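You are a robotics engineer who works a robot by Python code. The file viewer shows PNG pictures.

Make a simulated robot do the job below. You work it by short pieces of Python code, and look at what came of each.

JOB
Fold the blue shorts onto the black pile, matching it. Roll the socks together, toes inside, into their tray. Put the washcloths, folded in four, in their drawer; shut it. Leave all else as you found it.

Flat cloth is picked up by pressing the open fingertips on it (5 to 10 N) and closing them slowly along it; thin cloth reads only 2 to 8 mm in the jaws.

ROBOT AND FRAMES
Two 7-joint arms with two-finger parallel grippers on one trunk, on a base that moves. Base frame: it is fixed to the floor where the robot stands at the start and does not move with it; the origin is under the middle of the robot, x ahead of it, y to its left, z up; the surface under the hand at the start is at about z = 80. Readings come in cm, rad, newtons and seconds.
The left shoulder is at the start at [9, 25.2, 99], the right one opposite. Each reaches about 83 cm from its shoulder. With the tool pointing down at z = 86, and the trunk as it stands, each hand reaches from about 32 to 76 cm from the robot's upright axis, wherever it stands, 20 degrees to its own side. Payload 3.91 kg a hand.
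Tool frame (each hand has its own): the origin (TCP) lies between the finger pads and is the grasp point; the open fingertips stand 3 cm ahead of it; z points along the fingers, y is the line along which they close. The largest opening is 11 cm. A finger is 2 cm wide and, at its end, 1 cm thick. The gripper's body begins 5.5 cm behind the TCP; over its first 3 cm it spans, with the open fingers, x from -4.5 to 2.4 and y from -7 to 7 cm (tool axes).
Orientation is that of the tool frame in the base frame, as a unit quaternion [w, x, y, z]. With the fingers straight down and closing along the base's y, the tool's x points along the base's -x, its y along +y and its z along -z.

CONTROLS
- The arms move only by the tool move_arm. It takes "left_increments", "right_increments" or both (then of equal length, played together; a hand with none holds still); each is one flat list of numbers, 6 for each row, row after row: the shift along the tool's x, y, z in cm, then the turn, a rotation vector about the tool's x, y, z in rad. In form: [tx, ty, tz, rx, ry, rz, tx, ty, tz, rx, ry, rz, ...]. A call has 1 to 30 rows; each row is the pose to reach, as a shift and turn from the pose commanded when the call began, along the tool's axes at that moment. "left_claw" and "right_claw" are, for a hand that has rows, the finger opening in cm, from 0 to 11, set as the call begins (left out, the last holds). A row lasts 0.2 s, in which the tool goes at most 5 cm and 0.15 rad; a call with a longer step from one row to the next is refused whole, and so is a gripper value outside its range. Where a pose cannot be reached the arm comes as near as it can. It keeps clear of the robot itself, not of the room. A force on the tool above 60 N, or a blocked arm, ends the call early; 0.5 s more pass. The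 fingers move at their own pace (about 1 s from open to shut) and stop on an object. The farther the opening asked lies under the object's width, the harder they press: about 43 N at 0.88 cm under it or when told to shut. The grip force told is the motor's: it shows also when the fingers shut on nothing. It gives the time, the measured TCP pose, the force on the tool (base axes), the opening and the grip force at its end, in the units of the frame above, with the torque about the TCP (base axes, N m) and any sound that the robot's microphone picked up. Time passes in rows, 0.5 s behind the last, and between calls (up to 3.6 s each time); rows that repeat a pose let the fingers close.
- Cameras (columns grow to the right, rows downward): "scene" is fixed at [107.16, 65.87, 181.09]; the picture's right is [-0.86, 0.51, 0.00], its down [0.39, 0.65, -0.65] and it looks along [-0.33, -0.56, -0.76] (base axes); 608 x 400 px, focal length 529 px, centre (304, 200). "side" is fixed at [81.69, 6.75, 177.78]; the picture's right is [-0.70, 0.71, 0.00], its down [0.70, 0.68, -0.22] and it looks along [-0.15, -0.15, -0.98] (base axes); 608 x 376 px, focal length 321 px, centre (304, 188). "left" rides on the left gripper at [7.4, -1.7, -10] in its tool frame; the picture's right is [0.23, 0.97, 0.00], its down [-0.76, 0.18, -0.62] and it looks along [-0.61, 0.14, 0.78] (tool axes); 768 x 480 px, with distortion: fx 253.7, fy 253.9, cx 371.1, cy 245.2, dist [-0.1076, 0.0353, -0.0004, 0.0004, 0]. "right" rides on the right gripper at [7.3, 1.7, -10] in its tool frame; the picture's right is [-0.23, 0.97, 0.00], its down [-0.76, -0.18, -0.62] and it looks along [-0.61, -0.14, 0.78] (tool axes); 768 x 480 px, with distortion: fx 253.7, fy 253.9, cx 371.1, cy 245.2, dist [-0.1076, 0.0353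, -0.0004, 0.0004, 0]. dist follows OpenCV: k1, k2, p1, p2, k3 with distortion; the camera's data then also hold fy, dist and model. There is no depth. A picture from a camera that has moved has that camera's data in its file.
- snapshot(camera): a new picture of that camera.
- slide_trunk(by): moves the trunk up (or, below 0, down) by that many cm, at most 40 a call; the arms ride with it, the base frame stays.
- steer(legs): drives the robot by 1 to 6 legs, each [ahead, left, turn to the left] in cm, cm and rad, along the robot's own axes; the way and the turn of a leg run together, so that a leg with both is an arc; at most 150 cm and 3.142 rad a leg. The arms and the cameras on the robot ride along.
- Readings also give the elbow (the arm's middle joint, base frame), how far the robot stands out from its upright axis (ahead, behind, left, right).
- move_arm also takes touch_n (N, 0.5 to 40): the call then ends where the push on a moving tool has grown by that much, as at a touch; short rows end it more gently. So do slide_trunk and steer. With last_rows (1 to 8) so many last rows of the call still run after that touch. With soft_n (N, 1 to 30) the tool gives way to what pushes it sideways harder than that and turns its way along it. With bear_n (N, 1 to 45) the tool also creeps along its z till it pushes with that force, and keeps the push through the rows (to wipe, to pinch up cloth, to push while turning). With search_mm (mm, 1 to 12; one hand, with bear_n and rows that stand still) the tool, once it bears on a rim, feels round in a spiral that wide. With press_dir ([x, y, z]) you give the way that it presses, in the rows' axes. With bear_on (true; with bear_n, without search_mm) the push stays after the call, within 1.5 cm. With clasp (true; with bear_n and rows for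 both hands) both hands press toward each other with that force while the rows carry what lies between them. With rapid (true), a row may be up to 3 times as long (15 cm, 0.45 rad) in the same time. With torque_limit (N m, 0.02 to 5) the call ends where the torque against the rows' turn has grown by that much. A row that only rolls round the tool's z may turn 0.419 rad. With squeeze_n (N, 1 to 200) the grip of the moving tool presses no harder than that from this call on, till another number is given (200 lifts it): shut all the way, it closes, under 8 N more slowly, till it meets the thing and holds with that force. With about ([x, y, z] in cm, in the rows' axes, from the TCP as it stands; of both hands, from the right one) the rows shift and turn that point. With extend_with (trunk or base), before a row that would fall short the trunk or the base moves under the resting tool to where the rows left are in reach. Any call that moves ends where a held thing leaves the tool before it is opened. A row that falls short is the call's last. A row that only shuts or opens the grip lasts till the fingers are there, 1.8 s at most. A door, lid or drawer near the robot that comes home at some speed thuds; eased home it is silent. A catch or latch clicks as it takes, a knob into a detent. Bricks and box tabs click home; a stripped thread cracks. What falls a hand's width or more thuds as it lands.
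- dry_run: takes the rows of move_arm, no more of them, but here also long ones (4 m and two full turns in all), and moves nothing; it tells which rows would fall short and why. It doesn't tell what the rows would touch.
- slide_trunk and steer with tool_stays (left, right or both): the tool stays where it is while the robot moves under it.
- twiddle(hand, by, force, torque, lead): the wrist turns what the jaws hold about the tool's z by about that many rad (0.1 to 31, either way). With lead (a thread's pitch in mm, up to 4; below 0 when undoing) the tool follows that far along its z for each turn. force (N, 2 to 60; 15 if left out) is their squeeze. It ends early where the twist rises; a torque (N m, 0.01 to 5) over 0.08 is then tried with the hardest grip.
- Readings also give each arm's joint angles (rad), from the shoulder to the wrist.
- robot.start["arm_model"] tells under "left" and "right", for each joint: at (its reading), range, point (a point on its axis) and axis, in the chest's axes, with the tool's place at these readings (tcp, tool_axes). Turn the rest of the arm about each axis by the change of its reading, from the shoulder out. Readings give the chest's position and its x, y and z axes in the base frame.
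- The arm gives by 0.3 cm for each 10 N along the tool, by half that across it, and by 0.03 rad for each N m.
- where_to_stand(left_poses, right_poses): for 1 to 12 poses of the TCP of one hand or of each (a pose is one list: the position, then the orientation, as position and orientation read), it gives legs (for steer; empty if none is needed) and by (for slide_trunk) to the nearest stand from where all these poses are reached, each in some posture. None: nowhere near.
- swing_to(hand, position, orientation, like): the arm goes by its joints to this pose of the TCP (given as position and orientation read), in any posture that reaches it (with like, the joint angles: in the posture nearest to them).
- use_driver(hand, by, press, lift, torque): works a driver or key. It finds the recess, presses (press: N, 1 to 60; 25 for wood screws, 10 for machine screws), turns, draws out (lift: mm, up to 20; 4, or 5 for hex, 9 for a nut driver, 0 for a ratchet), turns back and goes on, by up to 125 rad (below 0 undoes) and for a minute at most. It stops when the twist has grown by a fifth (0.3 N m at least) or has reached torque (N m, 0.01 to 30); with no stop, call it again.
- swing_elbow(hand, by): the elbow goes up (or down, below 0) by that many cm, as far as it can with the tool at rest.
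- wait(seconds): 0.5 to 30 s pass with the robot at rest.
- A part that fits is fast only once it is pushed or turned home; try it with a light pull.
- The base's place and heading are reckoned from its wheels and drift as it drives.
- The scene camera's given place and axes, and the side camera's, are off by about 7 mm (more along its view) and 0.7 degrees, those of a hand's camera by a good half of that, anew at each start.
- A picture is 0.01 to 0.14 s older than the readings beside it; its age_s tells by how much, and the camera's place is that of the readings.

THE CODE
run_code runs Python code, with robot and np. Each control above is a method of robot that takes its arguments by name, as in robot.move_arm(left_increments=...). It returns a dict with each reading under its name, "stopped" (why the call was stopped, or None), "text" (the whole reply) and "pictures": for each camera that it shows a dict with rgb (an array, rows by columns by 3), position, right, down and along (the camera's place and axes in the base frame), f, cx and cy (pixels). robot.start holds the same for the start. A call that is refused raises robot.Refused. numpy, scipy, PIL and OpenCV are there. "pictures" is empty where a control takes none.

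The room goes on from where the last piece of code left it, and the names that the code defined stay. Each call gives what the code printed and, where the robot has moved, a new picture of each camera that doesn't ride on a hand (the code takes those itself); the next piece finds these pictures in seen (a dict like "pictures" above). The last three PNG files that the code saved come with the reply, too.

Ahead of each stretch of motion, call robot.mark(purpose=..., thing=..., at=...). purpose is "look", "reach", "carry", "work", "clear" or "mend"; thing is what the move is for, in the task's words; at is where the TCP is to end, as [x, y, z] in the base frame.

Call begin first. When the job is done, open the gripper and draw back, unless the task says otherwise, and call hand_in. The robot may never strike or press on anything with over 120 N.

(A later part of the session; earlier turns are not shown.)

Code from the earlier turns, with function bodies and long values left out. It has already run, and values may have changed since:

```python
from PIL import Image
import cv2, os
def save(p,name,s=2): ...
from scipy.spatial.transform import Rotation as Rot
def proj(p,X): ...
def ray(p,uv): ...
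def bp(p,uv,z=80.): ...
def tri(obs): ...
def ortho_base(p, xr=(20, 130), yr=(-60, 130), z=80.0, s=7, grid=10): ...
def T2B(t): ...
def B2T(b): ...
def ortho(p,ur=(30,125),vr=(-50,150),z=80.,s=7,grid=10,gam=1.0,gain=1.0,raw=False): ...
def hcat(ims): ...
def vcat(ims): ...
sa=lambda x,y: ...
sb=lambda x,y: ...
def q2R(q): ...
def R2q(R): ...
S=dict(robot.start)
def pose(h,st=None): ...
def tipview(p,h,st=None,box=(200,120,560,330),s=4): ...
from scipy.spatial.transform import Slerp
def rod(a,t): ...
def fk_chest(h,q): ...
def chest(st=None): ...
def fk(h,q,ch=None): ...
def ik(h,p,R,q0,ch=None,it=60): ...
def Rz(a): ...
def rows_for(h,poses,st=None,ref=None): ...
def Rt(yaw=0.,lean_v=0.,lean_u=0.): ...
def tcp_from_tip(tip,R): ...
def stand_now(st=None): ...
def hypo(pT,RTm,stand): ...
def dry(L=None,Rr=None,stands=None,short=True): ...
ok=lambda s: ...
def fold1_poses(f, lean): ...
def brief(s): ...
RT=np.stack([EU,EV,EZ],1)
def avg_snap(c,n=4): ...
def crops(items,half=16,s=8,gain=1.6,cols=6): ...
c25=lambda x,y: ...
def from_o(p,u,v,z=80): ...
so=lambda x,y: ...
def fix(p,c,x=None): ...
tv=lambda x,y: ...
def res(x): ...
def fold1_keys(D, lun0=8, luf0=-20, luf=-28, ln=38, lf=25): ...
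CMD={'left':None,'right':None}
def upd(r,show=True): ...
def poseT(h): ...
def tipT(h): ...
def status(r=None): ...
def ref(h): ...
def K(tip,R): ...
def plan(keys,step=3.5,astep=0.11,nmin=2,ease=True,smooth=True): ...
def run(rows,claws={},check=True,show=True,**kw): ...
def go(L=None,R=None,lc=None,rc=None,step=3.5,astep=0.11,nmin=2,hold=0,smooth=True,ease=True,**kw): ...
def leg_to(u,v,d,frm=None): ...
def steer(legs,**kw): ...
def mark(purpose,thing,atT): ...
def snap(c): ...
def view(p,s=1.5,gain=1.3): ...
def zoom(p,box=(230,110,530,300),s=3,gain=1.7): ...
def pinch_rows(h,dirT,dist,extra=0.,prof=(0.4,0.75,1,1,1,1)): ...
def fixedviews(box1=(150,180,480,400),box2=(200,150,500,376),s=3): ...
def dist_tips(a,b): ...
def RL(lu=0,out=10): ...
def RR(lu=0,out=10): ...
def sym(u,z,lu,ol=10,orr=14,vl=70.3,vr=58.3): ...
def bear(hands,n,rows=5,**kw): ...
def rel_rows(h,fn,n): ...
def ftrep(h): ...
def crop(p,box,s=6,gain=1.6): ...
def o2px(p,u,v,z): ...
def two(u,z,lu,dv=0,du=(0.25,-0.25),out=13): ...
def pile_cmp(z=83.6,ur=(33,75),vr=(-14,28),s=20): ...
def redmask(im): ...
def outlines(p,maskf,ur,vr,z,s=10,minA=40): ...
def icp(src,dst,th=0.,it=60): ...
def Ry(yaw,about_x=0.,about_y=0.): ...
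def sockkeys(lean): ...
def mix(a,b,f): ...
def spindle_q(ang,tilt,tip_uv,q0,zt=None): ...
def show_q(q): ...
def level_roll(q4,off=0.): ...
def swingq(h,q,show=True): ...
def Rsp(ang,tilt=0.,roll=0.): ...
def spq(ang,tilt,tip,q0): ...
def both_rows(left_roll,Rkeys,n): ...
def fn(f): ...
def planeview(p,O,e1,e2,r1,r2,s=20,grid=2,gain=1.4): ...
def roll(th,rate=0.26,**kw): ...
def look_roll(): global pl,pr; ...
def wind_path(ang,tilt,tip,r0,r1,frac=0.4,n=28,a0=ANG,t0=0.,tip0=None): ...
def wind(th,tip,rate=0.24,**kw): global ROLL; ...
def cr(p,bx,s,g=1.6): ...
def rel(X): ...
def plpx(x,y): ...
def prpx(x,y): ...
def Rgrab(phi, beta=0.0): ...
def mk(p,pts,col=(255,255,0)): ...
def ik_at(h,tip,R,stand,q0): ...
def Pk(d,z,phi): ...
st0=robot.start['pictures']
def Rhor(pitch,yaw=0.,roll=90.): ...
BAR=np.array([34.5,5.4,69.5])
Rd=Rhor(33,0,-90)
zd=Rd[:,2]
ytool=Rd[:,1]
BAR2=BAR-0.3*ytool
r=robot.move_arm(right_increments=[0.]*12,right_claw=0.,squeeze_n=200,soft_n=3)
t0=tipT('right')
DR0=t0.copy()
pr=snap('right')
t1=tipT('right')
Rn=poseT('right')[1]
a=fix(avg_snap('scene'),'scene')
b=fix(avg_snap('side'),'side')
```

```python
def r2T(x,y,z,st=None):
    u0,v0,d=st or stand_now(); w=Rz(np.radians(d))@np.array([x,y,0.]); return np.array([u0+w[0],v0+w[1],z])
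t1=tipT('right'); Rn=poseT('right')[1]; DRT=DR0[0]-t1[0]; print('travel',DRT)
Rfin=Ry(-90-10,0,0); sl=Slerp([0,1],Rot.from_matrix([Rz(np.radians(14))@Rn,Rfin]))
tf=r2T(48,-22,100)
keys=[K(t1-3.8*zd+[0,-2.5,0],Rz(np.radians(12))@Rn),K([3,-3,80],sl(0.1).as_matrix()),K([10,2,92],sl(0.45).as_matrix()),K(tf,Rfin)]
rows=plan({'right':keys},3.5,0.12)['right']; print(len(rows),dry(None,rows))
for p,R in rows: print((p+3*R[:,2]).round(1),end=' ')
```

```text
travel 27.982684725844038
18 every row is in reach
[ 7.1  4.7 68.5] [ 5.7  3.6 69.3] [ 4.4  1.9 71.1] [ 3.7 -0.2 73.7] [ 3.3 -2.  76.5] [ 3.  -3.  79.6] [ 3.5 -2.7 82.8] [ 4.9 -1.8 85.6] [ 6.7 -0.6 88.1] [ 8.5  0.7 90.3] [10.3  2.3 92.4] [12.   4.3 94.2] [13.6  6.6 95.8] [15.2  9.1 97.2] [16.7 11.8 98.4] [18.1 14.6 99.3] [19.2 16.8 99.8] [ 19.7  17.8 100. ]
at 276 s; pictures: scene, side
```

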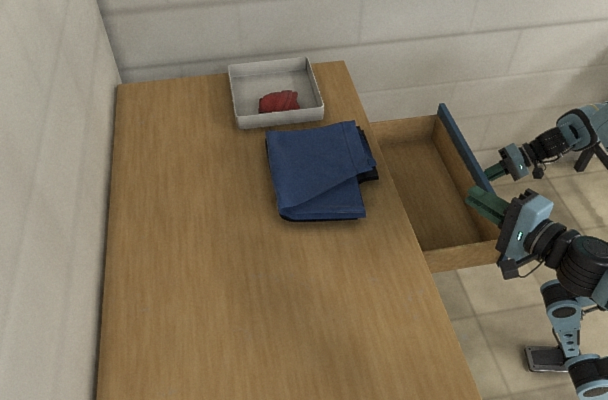

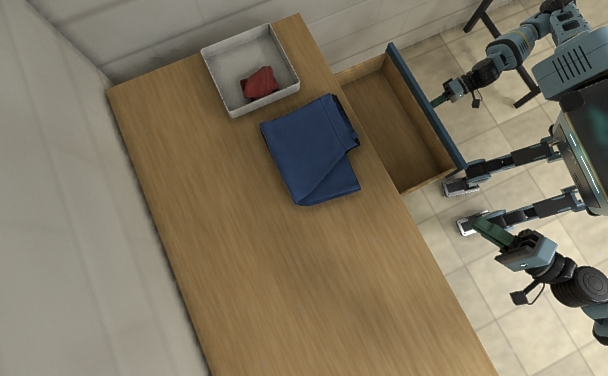

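```python
mark('clear','let go of the drawer handle',tf+[0,0,3])
r=robot.move_arm(right_increments=[0.]*12,right_claw=3.4); CMD['right']=None; upd(r,False)
go(R=keys,astep=0.12)
tl_=r2T(52,16,103); Rl_=Ry(-20,0,0)
q,e1,e2=ik('left',T2B(tcp_from_tip(tl_,Rl_)),RT@Rl_,[2.62,0.72,-1.6,1.6,1.85,-1.85,0.6],it=200); print(q.round(2),e1,e2); show_q(q)
q0=np.array(S['left_joint angles'])
for f in np.linspace(0,1,7): show_q(q0+(q-q0)*f)
q2,e1,e2=ik('left',T2B(tcp_from_tip(tl_,Rl_)),RT@Rl_,[-0.4,2.4,1.5,1.6,1.85,-1.85,0.6],it=200); print(q2.round(2),e1,e2)
for f in np.linspace(0,1,7): show_q(q0+(q2-q0)*f)
```

```text
t 282.8 stopped: None stand [-23.9  47.6  -9.8] chest z 100.36
  left tip [ 37.36  43.7  111.  ] zdir [ 0.47 -0.88 -0.12] open 0.92 grip 0.1 F [-0.3  0.1 -0.1] q [-0.13  2.35  0.99  1.93 -2.84  0.03 -3.02]
  right tip [19.33 18.14 99.97] zdir [-0.01 -0.   -1.  ] open 3.37 grip 0.0 F [ 0.2 -0.  -0.1] q [-0.32  2.39  1.45  1.77 -1.06  1.79 -0.53]
  * right joints allow a turn about the tool's z of [3.665, -2.443]
[ 2.72  0.53 -1.53  1.49  2.01 -1.89  0.86] 0.0003578210285109128 6.069412599897374e-06
q [ 2.72  0.53 -1.53  1.49  2.01 -1.89  0.86] tip [ 30.1  54.5 103. ] z [-0. -0. -1.] y [0.34 0.94 0.  ] x [-0.94  0.34 -0.  ] elbow [ 17.4  80.5 114.1]
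q [-0.13  2.35  0.99  1.93 -2.84  0.03 -3.02] tip [ 37.4  43.7 111. ] z [ 0.47 -0.88 -0.12] y [-0.03 -0.16  0.99] x [0.88 0.46 0.1 ] elbow [ 11.2  89.3 116.2]
q [ 0.34  2.04  0.57  1.86 -2.04 -0.29 -2.37] tip [ 39.1  63.6 123.9] z [ 0.58 -0.78  0.24] y [0.74 0.63 0.23] x [ 0.33 -0.05 -0.94] elbow [  1.1  98.  114.4]
q [ 0.82  1.74  0.15  1.79 -1.23 -0.61 -1.72] tip [ 37.4  88.9 132.3] z [ 0.59 -0.21  0.78] y [ 0.74 -0.25 -0.63] x [-0.32 -0.95 -0.  ] elbow [ -3.5 102.7 105.8]
q [ 1.29  1.44 -0.27  1.71 -0.42 -0.93 -1.08] tip [ 42.5 106.9 119.9] z [0.67 0.54 0.5 ] y [ 0.28 -0.81  0.51] x [-0.68  0.2   0.7 ] elbow [1.000e-01 1.023e+02 9.690e+01]
q [ 1.77  1.14 -0.69  1.64  0.39 -1.25 -0.43] tip [ 52.9  94.5 102.1] z [ 0.86  0.42 -0.29] y [0.16 0.33 0.93] x [-0.49  0.84 -0.22] elbow [ 9.2 97.2 94.7]
q [ 2.24  0.84 -1.11  1.57  1.2  -1.57  0.22] tip [48.4 67.3 98.1] z [ 0.57 -0.1  -0.81] y [0.49 0.84 0.24] x [-0.66  0.53 -0.53] elbow [ 16.9  89.2 101.5]
q [ 2.72  0.53 -1.53  1.49  2.01 -1.89  0.86] tip [ 30.1  54.5 103. ] z [-0. -0. -1.] y [0.34 0.94 0.  ] x [-0.94  0.34 -0.  ] elbow [ 17.4  80.5 114.1]
[-0.4   2.4   1.5   1.63  2.1  -1.85  0.78] 7.483365063710639 0.10538537893644272
q [-0.13  2.35  0.99  1.93 -2.84  0.03 -3.02] tip [ 37.4  43.7 111. ] z [ 0.47 -0.88 -0.12] y [-0.03 -0.16  0.99] x [0.88 0.46 0.1 ] elbow [ 11.2  89.3 116.2]
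q [-0.18  2.36  1.08  1.88 -2.02 -0.28 -2.38] tip [ 32.6  41.  117.2] z [ 0.22 -0.97  0.09] y [0.95 0.23 0.21] x [ 0.22 -0.04 -0.97] elbow [ 11.9  88.9 115.7]
q [-0.22  2.36  1.16  1.83 -1.2  -0.59 -1.75] tip [ 34.8  44.8 128.7] z [ 0.29 -0.78  0.55] y [ 0.5  -0.37 -0.79] x [-0.82 -0.51 -0.28] elbow [ 12.6  88.4 115.2]
q [-0.27  2.37  1.25  1.78 -0.37 -0.91 -1.12] tip [ 44.6  55.1 132. ] z [ 0.71 -0.3   0.64] y [-0.31 -0.95 -0.09] x [-0.63  0.13  0.76] elbow [ 13.3  88.  114.6]
q [-0.31  2.38  1.33  1.73  0.45 -1.22 -0.48] tip [ 51.4  63.9 120.8] z [0.99 0.11 0.07] y [-0.02 -0.37  0.93] x [-0.13  0.92  0.36] elbow [ 14.   87.6 114. ]
q [-0.36  2.39  1.42  1.68  1.28 -1.54  0.15] tip [ 45.3  64.7 105. ] z [ 0.69  0.14 -0.71] y [0.53 0.57 0.62] x [-0.49  0.81 -0.32] elbow [ 14.6  87.2 113.3]
q [-0.4   2.4   1.5   1.63  2.1  -1.85  0.78] tip [ 28.7  61.2 100. ] z [-0.1  -0.03 -0.99] y [ 0.34  0.94 -0.07] x [-0.94  0.34  0.08] elbow [ 15.2  86.8 112.6]
at 283 s; pictures: scene, side
```

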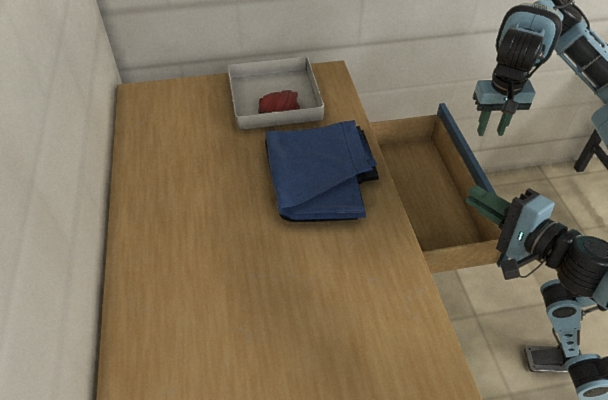

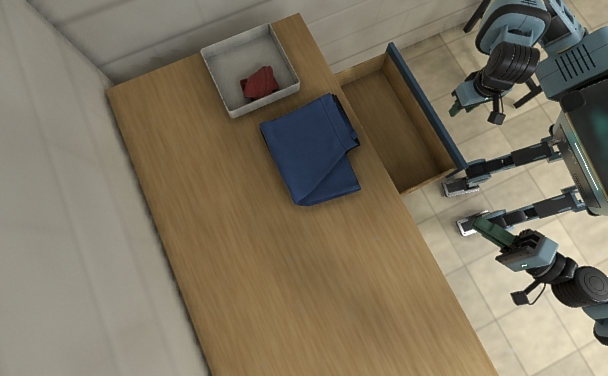

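```python
d0=stand_now()[2]
T_far=K(r2T(64,-8.5,90),Ry(-90+d0,0,0))
print('direct',dry(None,[T_far]))
for W in ((30,-35,95),(25,-40,90),(22,-40,100),(30,-30,85),(20,-45,85),(28,-45,80)):
    for ln in (0,-30):
        kW=K(r2T(*W),Ry(-90+d0,ln,0))
        print(W,ln,brief(dry(None,[kW,T_far]))[:150])
```

```text
direct right hand would fall short: row 1 (row 1: joint 2 at its end (1 is at the shoulder); short by 14.9 cm and 0.0 rad; another posture of the arm reaches the last pose; with extend_with the robot looks for a place from which the rows are in reach)
(30, -35, 95) 0 right row 2 (row 2: joint 2 at its end (1 is at the shoulder); short by 12.5 cm and 0.0 rad
(30, -35, 95) -30 right row 1, 2 (row 1: joint 4 at its end (1 is at the shoulder); short by 6.5 cm and 0.14 rad
(25, -40, 90) 0 right row 1, 2 (row 1: joint 4, 6 at its end (1 is at the shoulder); short by 0.9 cm and 0.0 rad
(25, -40, 90) -30 right row 1, 2 (row 1: joint 4 at its end (1 is at the shoulder); short by 13.2 cm and 0.227 rad
(22, -40, 100) 0 right row 2 (row 2: joint 2 at its end (1 is at the shoulder); short by 12.9 cm and 0.0 rad
(22, -40, 100) -30 right row 1, 2 (row 1: joint 4, 6 at its end (1 is at the shoulder); short by 7.0 cm and 0.105 rad
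(30, -30, 85) 0 right row 1, 2 (row 1: joint 4 at its end (1 is at the shoulder); short by 3.2 cm and 0.0 rad
(30, -30, 85) -30 right row 1, 2 (row 1: joint 4 at its end (1 is at the shoulder); short by 10.9 cm and 0.227 rad
(20, -45, 85) 0 right row 1, 2 (row 1: joint 4, 6 at its end (1 is at the shoulder); short by 9.8 cm and 0.0 rad
(20, -45, 85) -30 right row 1, 2 (row 1: joint 4 at its end (1 is at the shoulder); short by 20.3 cm and 0.279 rad
(28, -45, 80) 0 right row 2 (row 2: joint 2 at its end (1 is at the shoulder); short by 11.7 cm and 0.0 rad
(28, -45, 80) -30 right row 1, 2 (row 1: joint 4 at its end (1 is at the shoulder); short by 16.3 cm and 0.227 rad
at 283 s; pictures: scene, side
```

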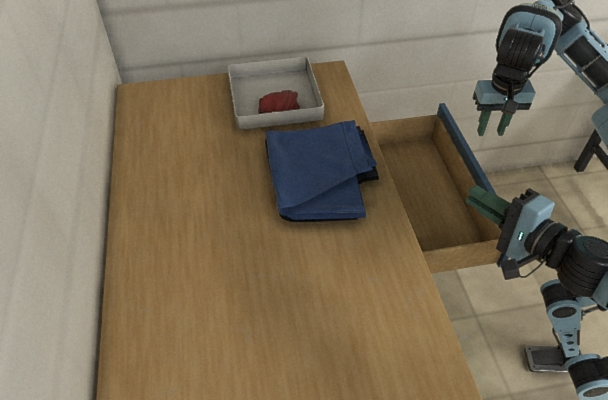

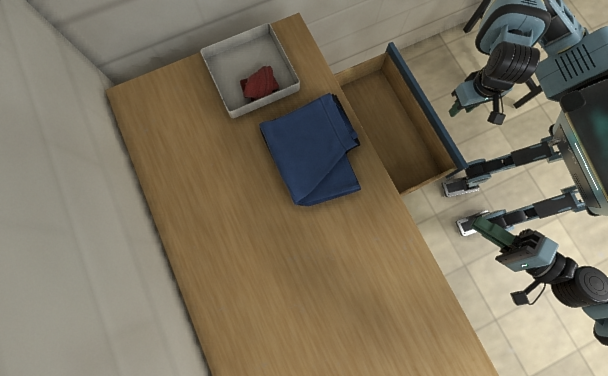

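```python
def swing_pose(h,tip,R,q0,show=True):
    p=T2B(tcp_from_tip(tip,R)); RB=RT@R
    q,e1,e2=ik(h,p,RB,q0,it=200); print('like',q.round(2),round(e1,3),round(e2,3))
    r=robot.swing_to(hand=h,position=[float(x) for x in p],orientation=[float(x) for x in R2q(RB)],like=[float(x) for x in q])
    CMD[h]=None; return upd(r,show)
tl_=r2T(54,13,98); Rl_=Ry(d0-20,0,-8)
mark('reach','washcloths (left arm back to its ordinary posture)',tl_+[0,0,3])
swing_pose('left',tl_,Rl_,[2.62,0.72,-1.6,1.6,1.85,-1.85,0.6])
```

```text
like [ 2.61  0.4  -1.57  1.34  2.   -1.91  0.66] 0.001 0.0
t 293.4 stopped: None stand [-23.9  47.6  -9.8] chest z 100.38
  left tip [31.54 51.31 97.99] zdir [-0.12  0.07 -0.99] open 0.92 grip 0.0 F [-0.4 -0.   0.3] q [ 2.56  0.4  -1.5   1.35  1.95 -1.96  0.68]
  right tip [ 19.34  18.17 100.  ] zdir [-0. -0. -1.] open 3.37 grip 0.0 F [ 0.4  0.1 -0.1] q [-0.32  2.39  1.45  1.77 -1.06  1.78 -0.53]
at 293 s; pictures: scene, side
```

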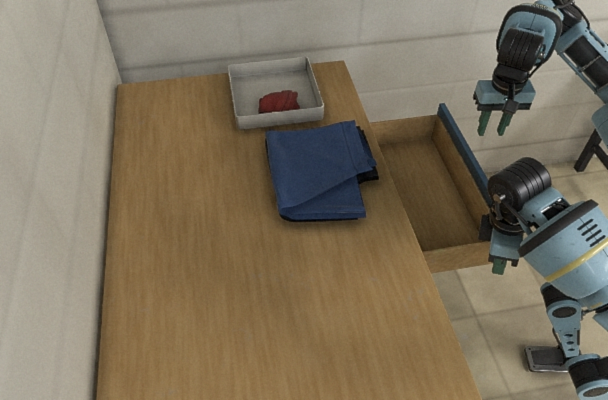

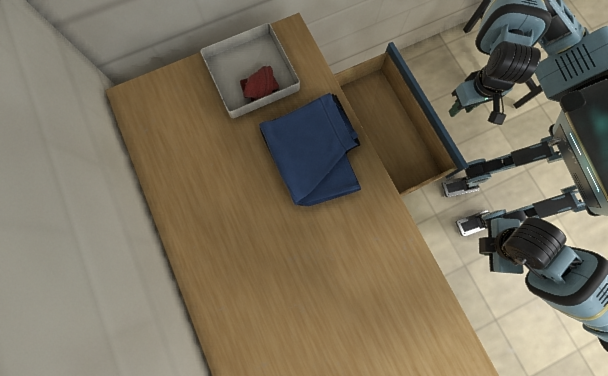

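```python
pl=fix(avg_snap('left',3),'left'); view(pl,2,1.3).save('h.png')
pl0=fix(st0['left'],'left')
I=Image.fromarray(np.clip(pl0['rgb'][::-1,::-1][0:220,0:260]*1.4,0,255).astype(np.uint8)).resize((1040,880),Image.BICUBIC); I.save('s.png')
print(B2T(pl0['position']),B2T(pl['position']))
```

```text
[ 36.52475187  34.51658894 104.8715914 ] [ 26.11055517  52.46840244 111.80359998]
at 293 s; pictures: h.png, s.png
```

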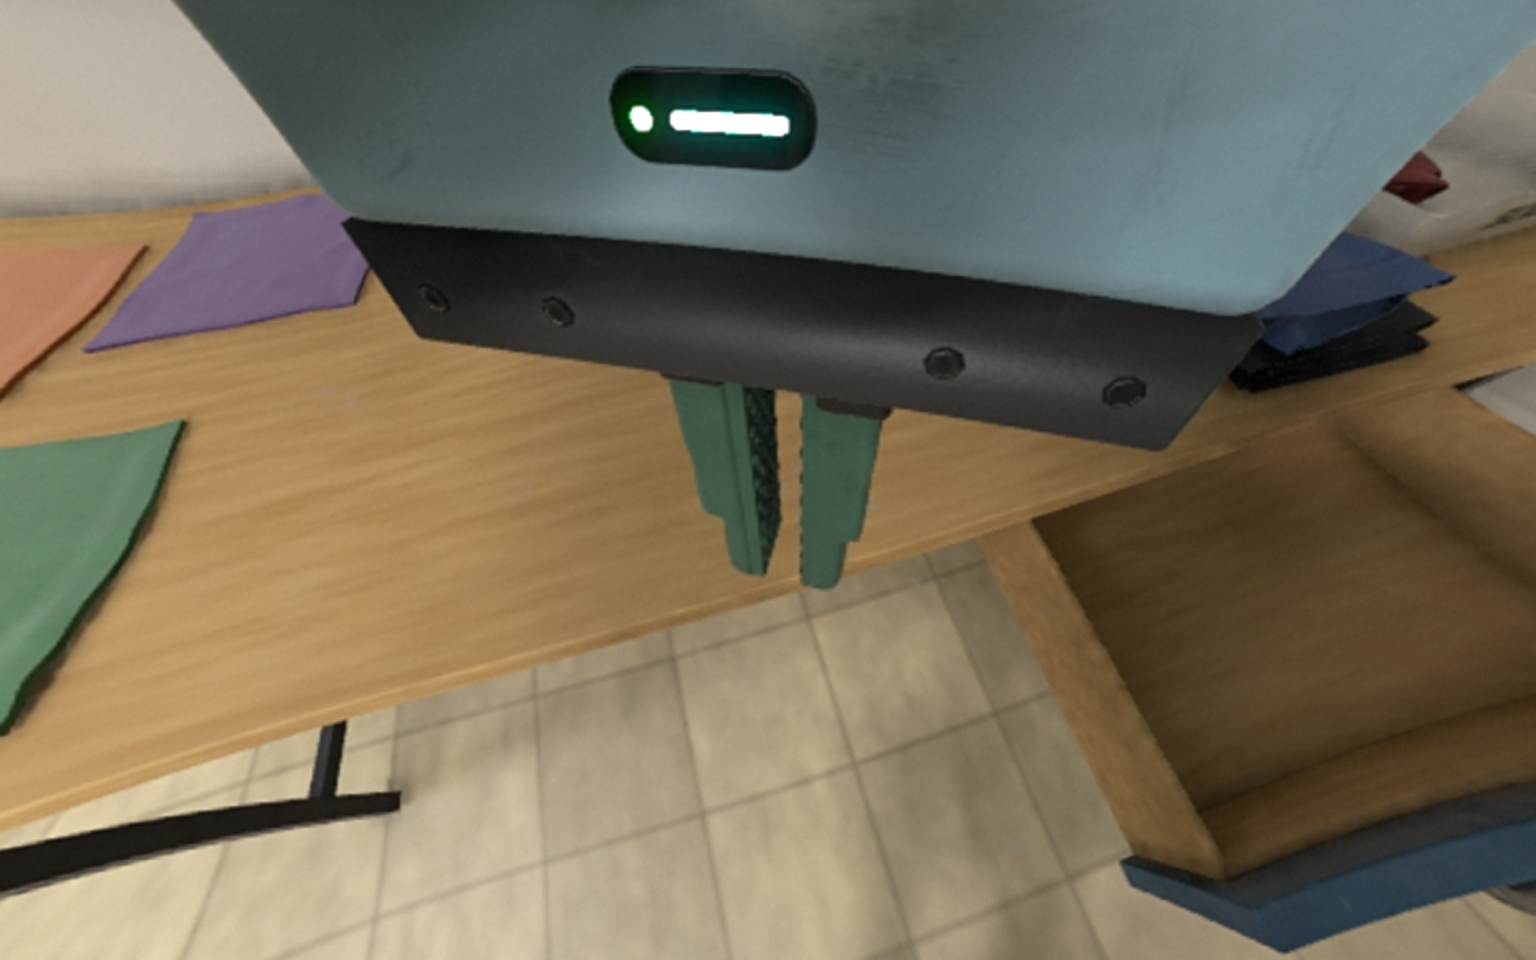

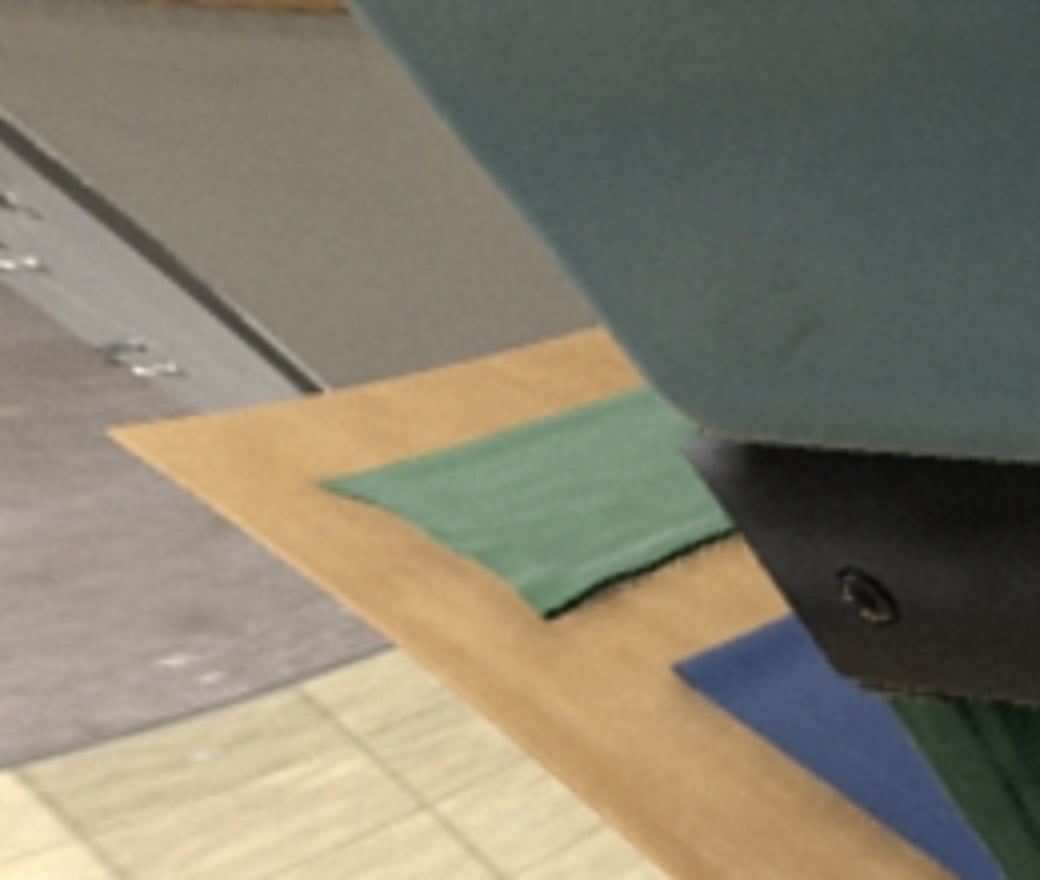

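```python
print('table foot',B2T(bp(pl,(568,79),0)).round(0))
mark('reach','green washcloth',[55,118,84])
steer([leg_to(-4,106,0)])
pl=fix(avg_snap('left',3),'left'); pr=fix(avg_snap('right',3),'right')
view(pl,2,1.3).save('h.png')
hcat([ortho(pl,(30,115),(70,150),80.3,9,gain=1.3),ortho(pr,(30,115),(70,150),80.3,9,gain=1.3)]).save('o.png')
```

```text
table foot [[ 42. 133.   0.]]
t 299.2 stopped: None stand [ -4.6 105.4   0.3] chest z 100.39
  left tip [ 49.21 118.91  97.99] zdir [-0.13  0.05 -0.99] open 0.92 grip 0.1 F [-0.2 -0.2  0. ] q [ 2.56  0.4  -1.5   1.35  1.95 -1.96  0.68]
  right tip [43.11 84.18 99.97] zdir [-0. -0. -1.] open 3.37 grip 0.0 F [ 0.6  0.3 -0.1] q [-0.32  2.39  1.45  1.77 -1.06  1.78 -0.53]
at 299 s; pictures: scene, side, h.png, o.png
```

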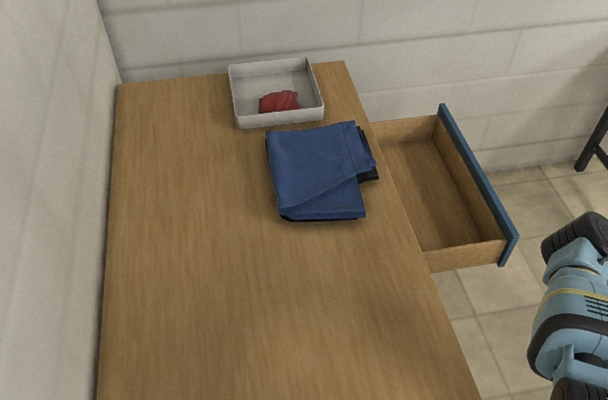

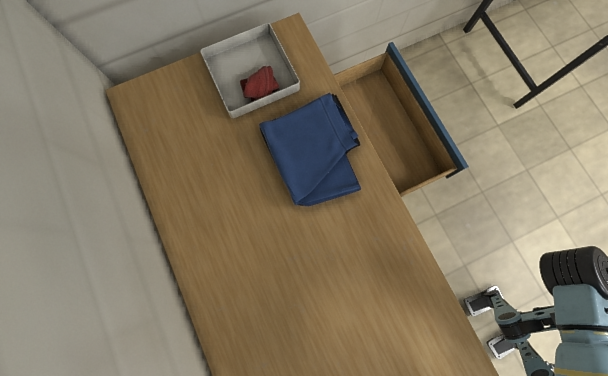

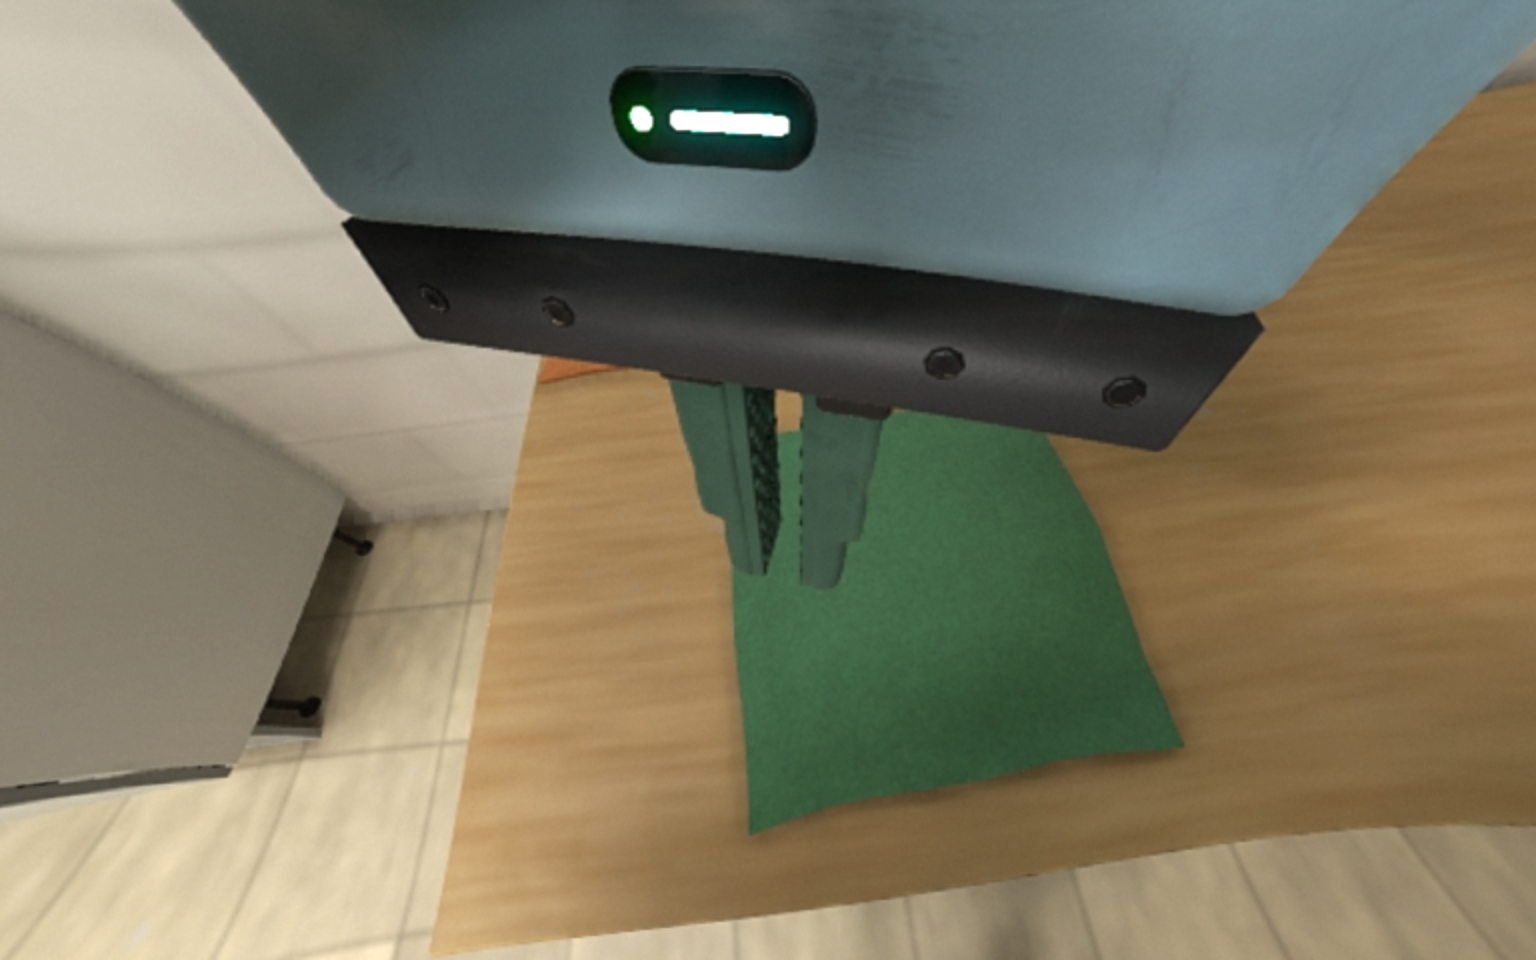

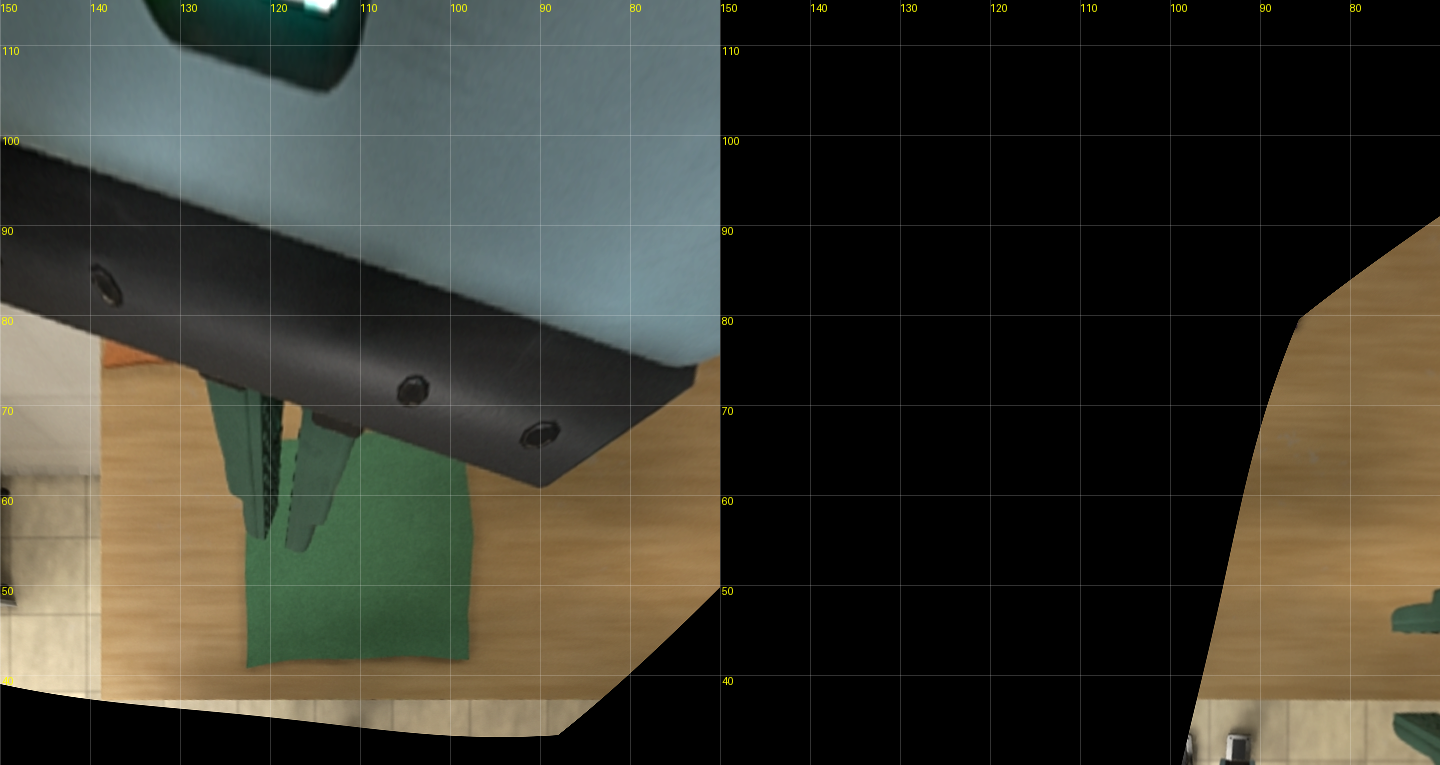

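```python
print('cabinet foot',B2T(bp(pl,(767-315/2,479-706/2),0)).round(0))
PL_g0=pl
mark('reach','middle line of the green washcloth',[54,119,97])
go(L=[K([54.2,120,96],Ry(-90,0,0))],lc=3.2)
pl=fix(avg_snap('left',3),'left')
mark('reach','middle line of the green washcloth',[54,99,97])
swing_pose('right',np.array([54.2,99,94]),Ry(-90,0,0),[2.6,0.3,-1.5,1.3,-1.4,1.8,-0.6])
pr=fix(avg_snap('right',3),'right'); pl2=fix(avg_snap('left',3),'left')
hcat([ortho(p,(34,112),(84,140),80.35,10,grid=5,gain=1.3) for p in (pl,pl2,pr)]).save('o.png')
```

```text
cabinet foot [[ 65. 226.   0.]]
t 302.4 stopped: None stand [ -4.5 105.5   0.3] chest z 100.37
  left tip [ 54.26 120.06  95.95] zdir [-0.  0. -1.] open 3.21 grip 0.0 F [-0.4  0.1  0.2] q [ 2.54  0.42 -1.53  1.29  1.83 -1.82 -0.66]
  right tip [43.14 84.23 99.99] zdir [-0. -0. -1.] open 3.37 grip 0.0 F [ 0.4  0.1 -0.5] q [-0.32  2.39  1.45  1.77 -1.06  1.78 -0.53]
  * left joints allow a turn about the tool's z of [2.269, -3.84]
like [ 2.5   0.25 -1.52  1.23 -1.34  1.78 -0.55] 0.0 0.0
t 309.4 stopped: None stand [ -4.6 105.5   0.3] chest z 100.35
  left tip [ 54.23 120.03  96.02] zdir [-0.  0. -1.] open 3.21 grip 0.2 F [-0.2 -0.1  0.1] q [ 2.54  0.42 -1.53  1.29  1.83 -1.82 -0.66]
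  right tip [54.23 99.07 93.98] zdir [ 0. -0. -1.] open 3.37 grip 0.1 F [ 0.5  0.1 -0.1] q [ 2.48  0.24 -1.48  1.22 -1.37  1.81 -0.55]
at 309 s; pictures: scene, side, o.png
```

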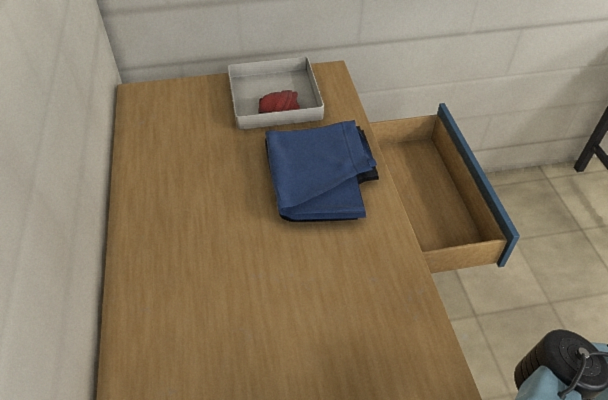

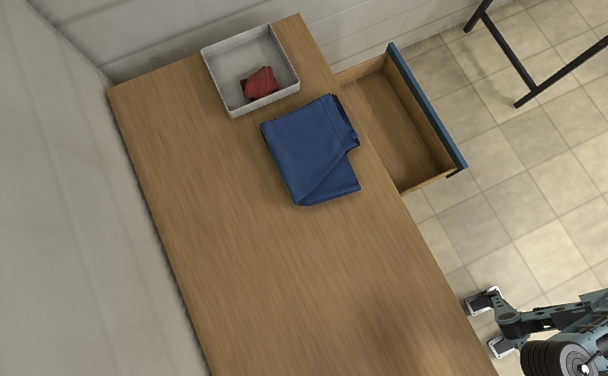

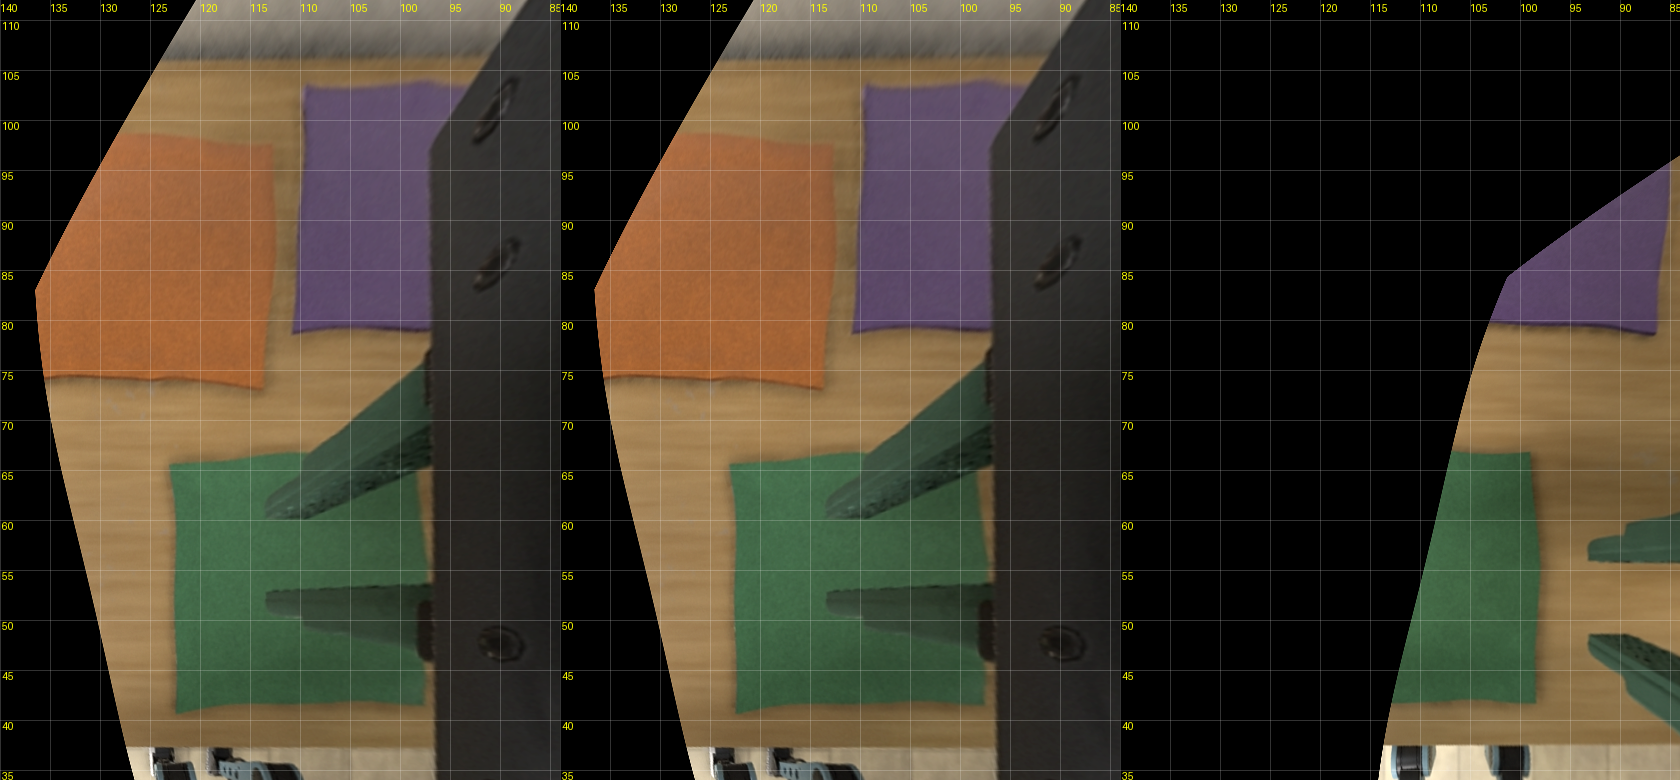

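```python
def cmask(im,col):
    h=cv2.cvtColor(im,cv2.COLOR_RGB2HSV).astype(int); H,Sa,V=h[...,0],h[...,1],h[...,2]
    if col=='green': return (H>45)&(H<85)&(Sa>50)&(V>25)
    if col=='purple': return (H>115)&(H<160)&(Sa>35)&(V>25)
    if col=='orange': return (H<15)&(Sa>125)&(V>60)
def extent(p,col,ur,vr,z=80.45,s=20,axis=0,step=2):
    im=ortho(p,ur,vr,z,s,raw=True); m=cmask(im,col); m=cv2.morphologyEx(m.astype(np.uint8),cv2.MORPH_OPEN,np.ones((5,5)))>0; out=[]
    if axis==0:
        for v in np.arange(vr[0]+1,vr[1]-0.9,step):
            i=np.where(m[:,int((vr[1]-v)*s)])[0]
            if len(i)>20: out.append((v,ur[1]-i.max()/s,ur[1]-i.min()/s))
    else:
        for u in np.arange(ur[0]+1,ur[1]-0.9,step):
            i=np.where(m[int((ur[1]-u)*s)])[0]
            if len(i)>20: out.append((u,vr[1]-i.max()/s,vr[1]-i.min()/s))
    o=np.array(out); return np.c_[o,(o[:,1]+o[:,2])/2,o[:,2]-o[:,1]].round(2)
print(extent(pl2,'green',(38,70),(108,125))); print(extent(pr,'green',(38,70),(97,108)))
def two(u,z,lean,vL,vR,uoff=(0,0),yaw=0.):
    R_=Ry(-90+yaw,-lean,0); return K([u+uoff[0],vL,z],R_),K([u+uoff[1],vR,z],R_)
print(Ry(-90,-30,0)[:,2])
seq=[(54,81,0),(55,87,10),(57,92.5,30),(53,89.5,38),(48,84.5,42),(46.3,82.2,45),(41,88,45)]
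ks=[two(*s_,118.9,101.9) for s_ in seq]
print(brief(dry([k[0] for k in ks],[k[1] for k in ks])))
```

```text
[[109.    41.85  66.55  54.2   24.7 ]
 [111.    41.8   66.6   54.2   24.8 ]
 [113.    41.8   66.5   54.15  24.7 ]
 [115.    41.8   66.25  54.02  24.45]
 [117.    41.75  65.9   53.82  24.15]
 [119.    41.5   65.75  53.62  24.25]
 [121.    41.1   65.65  53.38  24.55]]
[[100.    41.9   66.65  54.28  24.75]
 [102.    42.    66.55  54.28  24.55]
 [104.    42.25  66.55  54.4   24.3 ]
 [106.    42.2   66.7   54.45  24.5 ]]
[ 5.00000000e-01  1.11022302e-16 -8.66025404e-01]
left  row 7 (row 7: joint 4 at its end (1 is at the shoulder); short by 1.7 cm and 0.0 rad
at 309 s; pictures: scene, side
```

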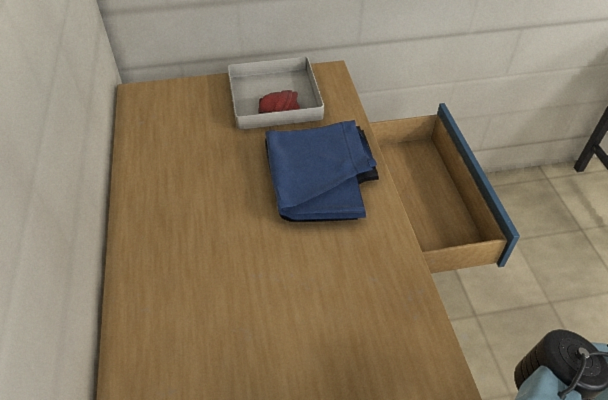

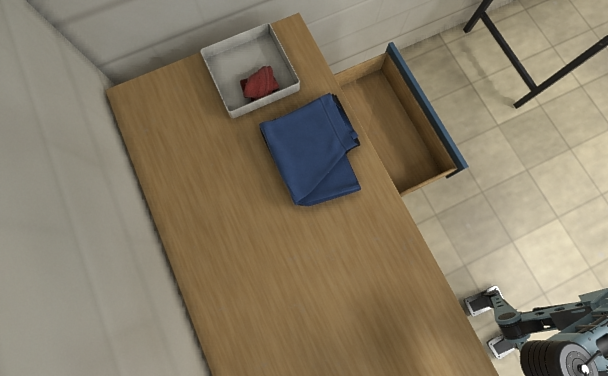

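```python
Rw=Ry(-88.5,0,0)
mark('reach','middle line of the green washcloth',[53.7,118.9,83.4])
go(L=[K([53.7,118.9,81.3],Rw)],R=[K([54.3,101.9,81.4],Rw)],lc=3.2,rc=3.2,step=3,show=False)
bear(['left','right'],7,6); ftrep('left'); ftrep('right')
pl=snap('left'); pr=snap('right')
hcat([zoom(pl,(170,60,570,330),2.3,1.5),zoom(pr,(170,60,570,330),2.3,1.5)]).save('h.png')
print(extent(pl,'green',(38,70),(118,125))); print(extent(pr,'green',(38,70),(100,108)))
```

```text
t 312.7 stopped: None stand [ -4.5 105.5   0.3] chest z 100.42
  left tip [ 53.72 118.93  80.27] zdir [ 0.  0. -1.] open 3.2 grip 0.0 F [0.6 0.2 6.5] q [ 2.29  0.47 -1.61  1.49  1.65 -1.58 -0.54]
  right tip [ 54.25 101.91  80.48] zdir [ 0.  0. -1.] open 3.08 grip 0.7 F [0.6 0.  6.2] q [ 2.28  0.22 -1.59  1.31 -1.5   1.58 -0.51]
  * left_mean force [0.12, 0.02, 2.32]
  * right_mean force [0.5, 0.09, 2.27]
  * left joints allow a turn about the tool's z of [2.443, -3.491]
  * right joints allow a turn about the tool's z of [3.491, -2.443]
left tool F [ 0.2  0.6 -6.5] tool M [-0.032  0.    -0.01 ] y of contact (cm) 0.22
right tool F [ 0.   0.7 -6.2] tool M [ 0.069 -0.044  0.05 ] y of contact (cm) -1.44
[[119.    41.7   65.7   53.7   24.  ]
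 [121.    41.25  65.6   53.42  24.35]
 [123.    63.6   65.55  64.58   1.95]]
[[101.    42.05  66.5   54.28  24.45]
 [103.    42.3   66.45  54.38  24.15]
 [105.    42.4   66.6   54.5   24.2 ]
 [107.    42.15  66.85  54.5   24.7 ]]
at 313 s; pictures: scene, side, h.png
```

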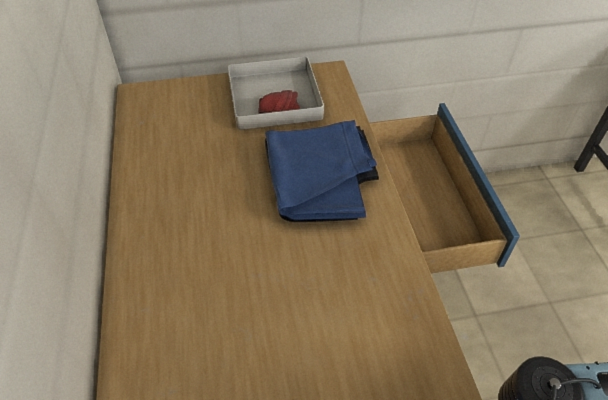

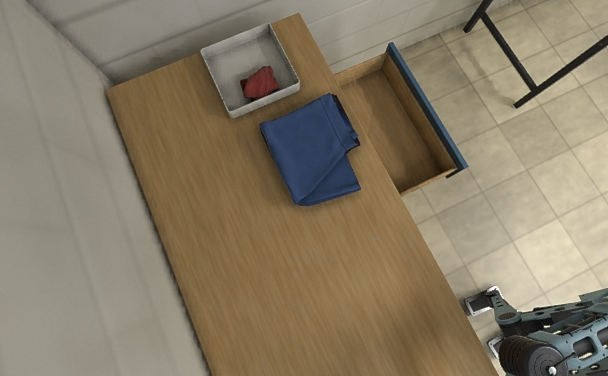

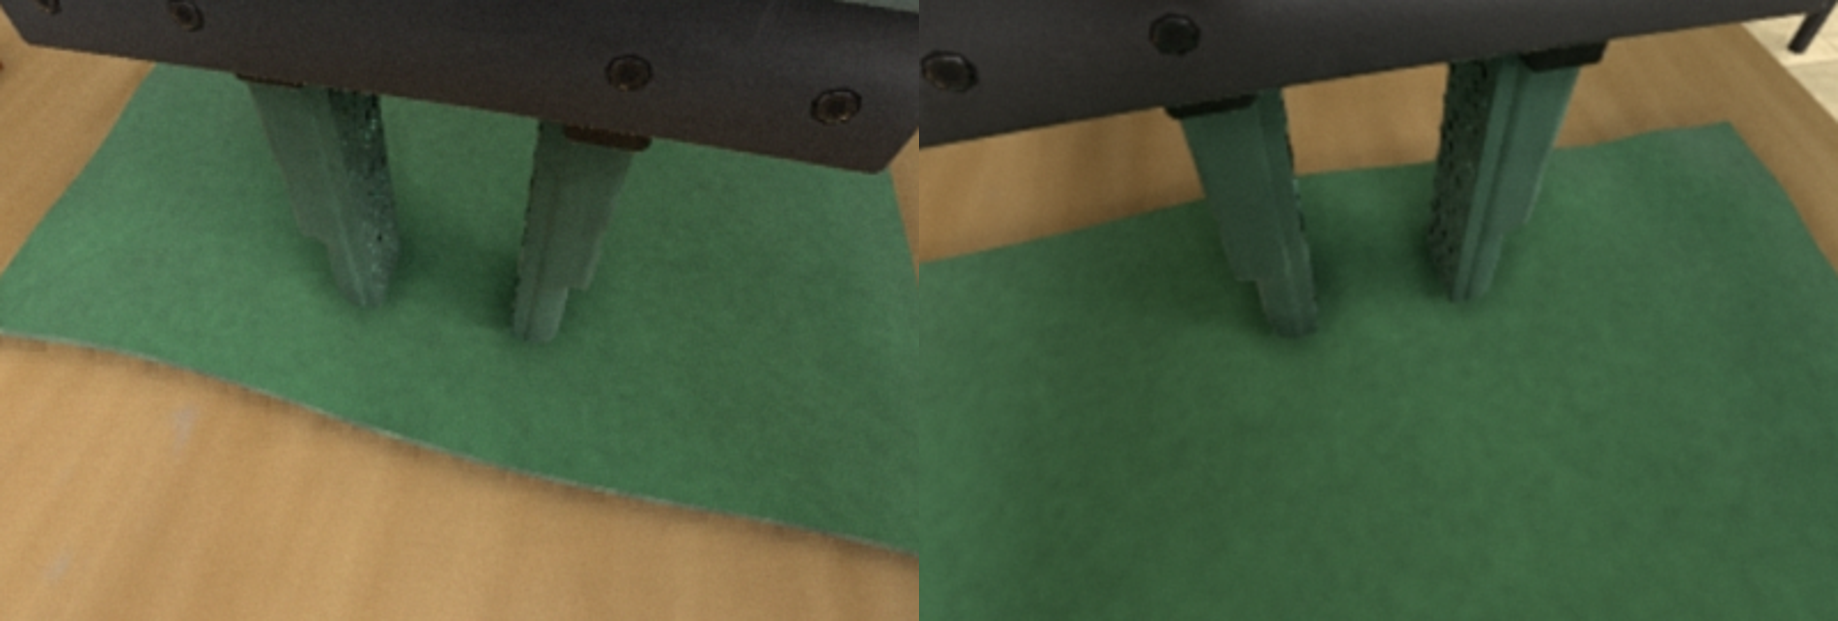

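```python
mark('work','pinch up the middle line of the green washcloth',[54,110,83.4])
r=robot.move_arm(left_increments=[0.]*6*12,right_increments=[0.]*6*12,left_claw=0.,right_claw=0.,bear_n=7,squeeze_n=10); CMD['left']=CMD['right']=None; upd(r)
pl=snap('left'); pr=snap('right')
hcat([zoom(pl,(170,60,570,330),2.3,1.5),zoom(pr,(170,60,570,330),2.3,1.5)]).save('h.png')
print(extent(pl,'green',(38,70),(118,125))); print(extent(pr,'green',(38,70),(100,108)))
```

```text
t 317.1 stopped: None stand [ -4.5 105.5   0.3] chest z 100.41
  left tip [ 53.69 118.9   80.28] zdir [ 0.01 -0.   -1.  ] open 0.51 grip 9.5 F [ 0.2 -1.4  7.2] q [ 2.29  0.48 -1.61  1.5   1.64 -1.57 -0.53]
  right tip [ 54.23 101.94  80.5 ] zdir [ 0.01  0.   -1.  ] open 0.51 grip 10.6 F [0.9 1.8 6.9] q [ 2.28  0.23 -1.59  1.31 -1.5   1.58 -0.51]
  * left_mean force [-0.24, -1.37, 7.12]
  * right_mean force [1.51, 1.25, 6.94]
  * left joints allow a turn about the tool's z of [2.443, -3.491]
  * right joints allow a turn about the tool's z of [3.491, -2.443]
[[119.    43.1   64.4   53.75  21.3 ]
 [121.    42.7   64.3   53.5   21.6 ]
 [123.    62.9   64.15  63.53   1.25]]
[[101.    43.45  65.05  54.25  21.6 ]
 [103.    43.65  65.05  54.35  21.4 ]
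 [105.    43.7   65.2   54.45  21.5 ]
 [107.    43.5   65.5   54.5   22.  ]]
at 317 s; pictures: scene, side, h.png
```

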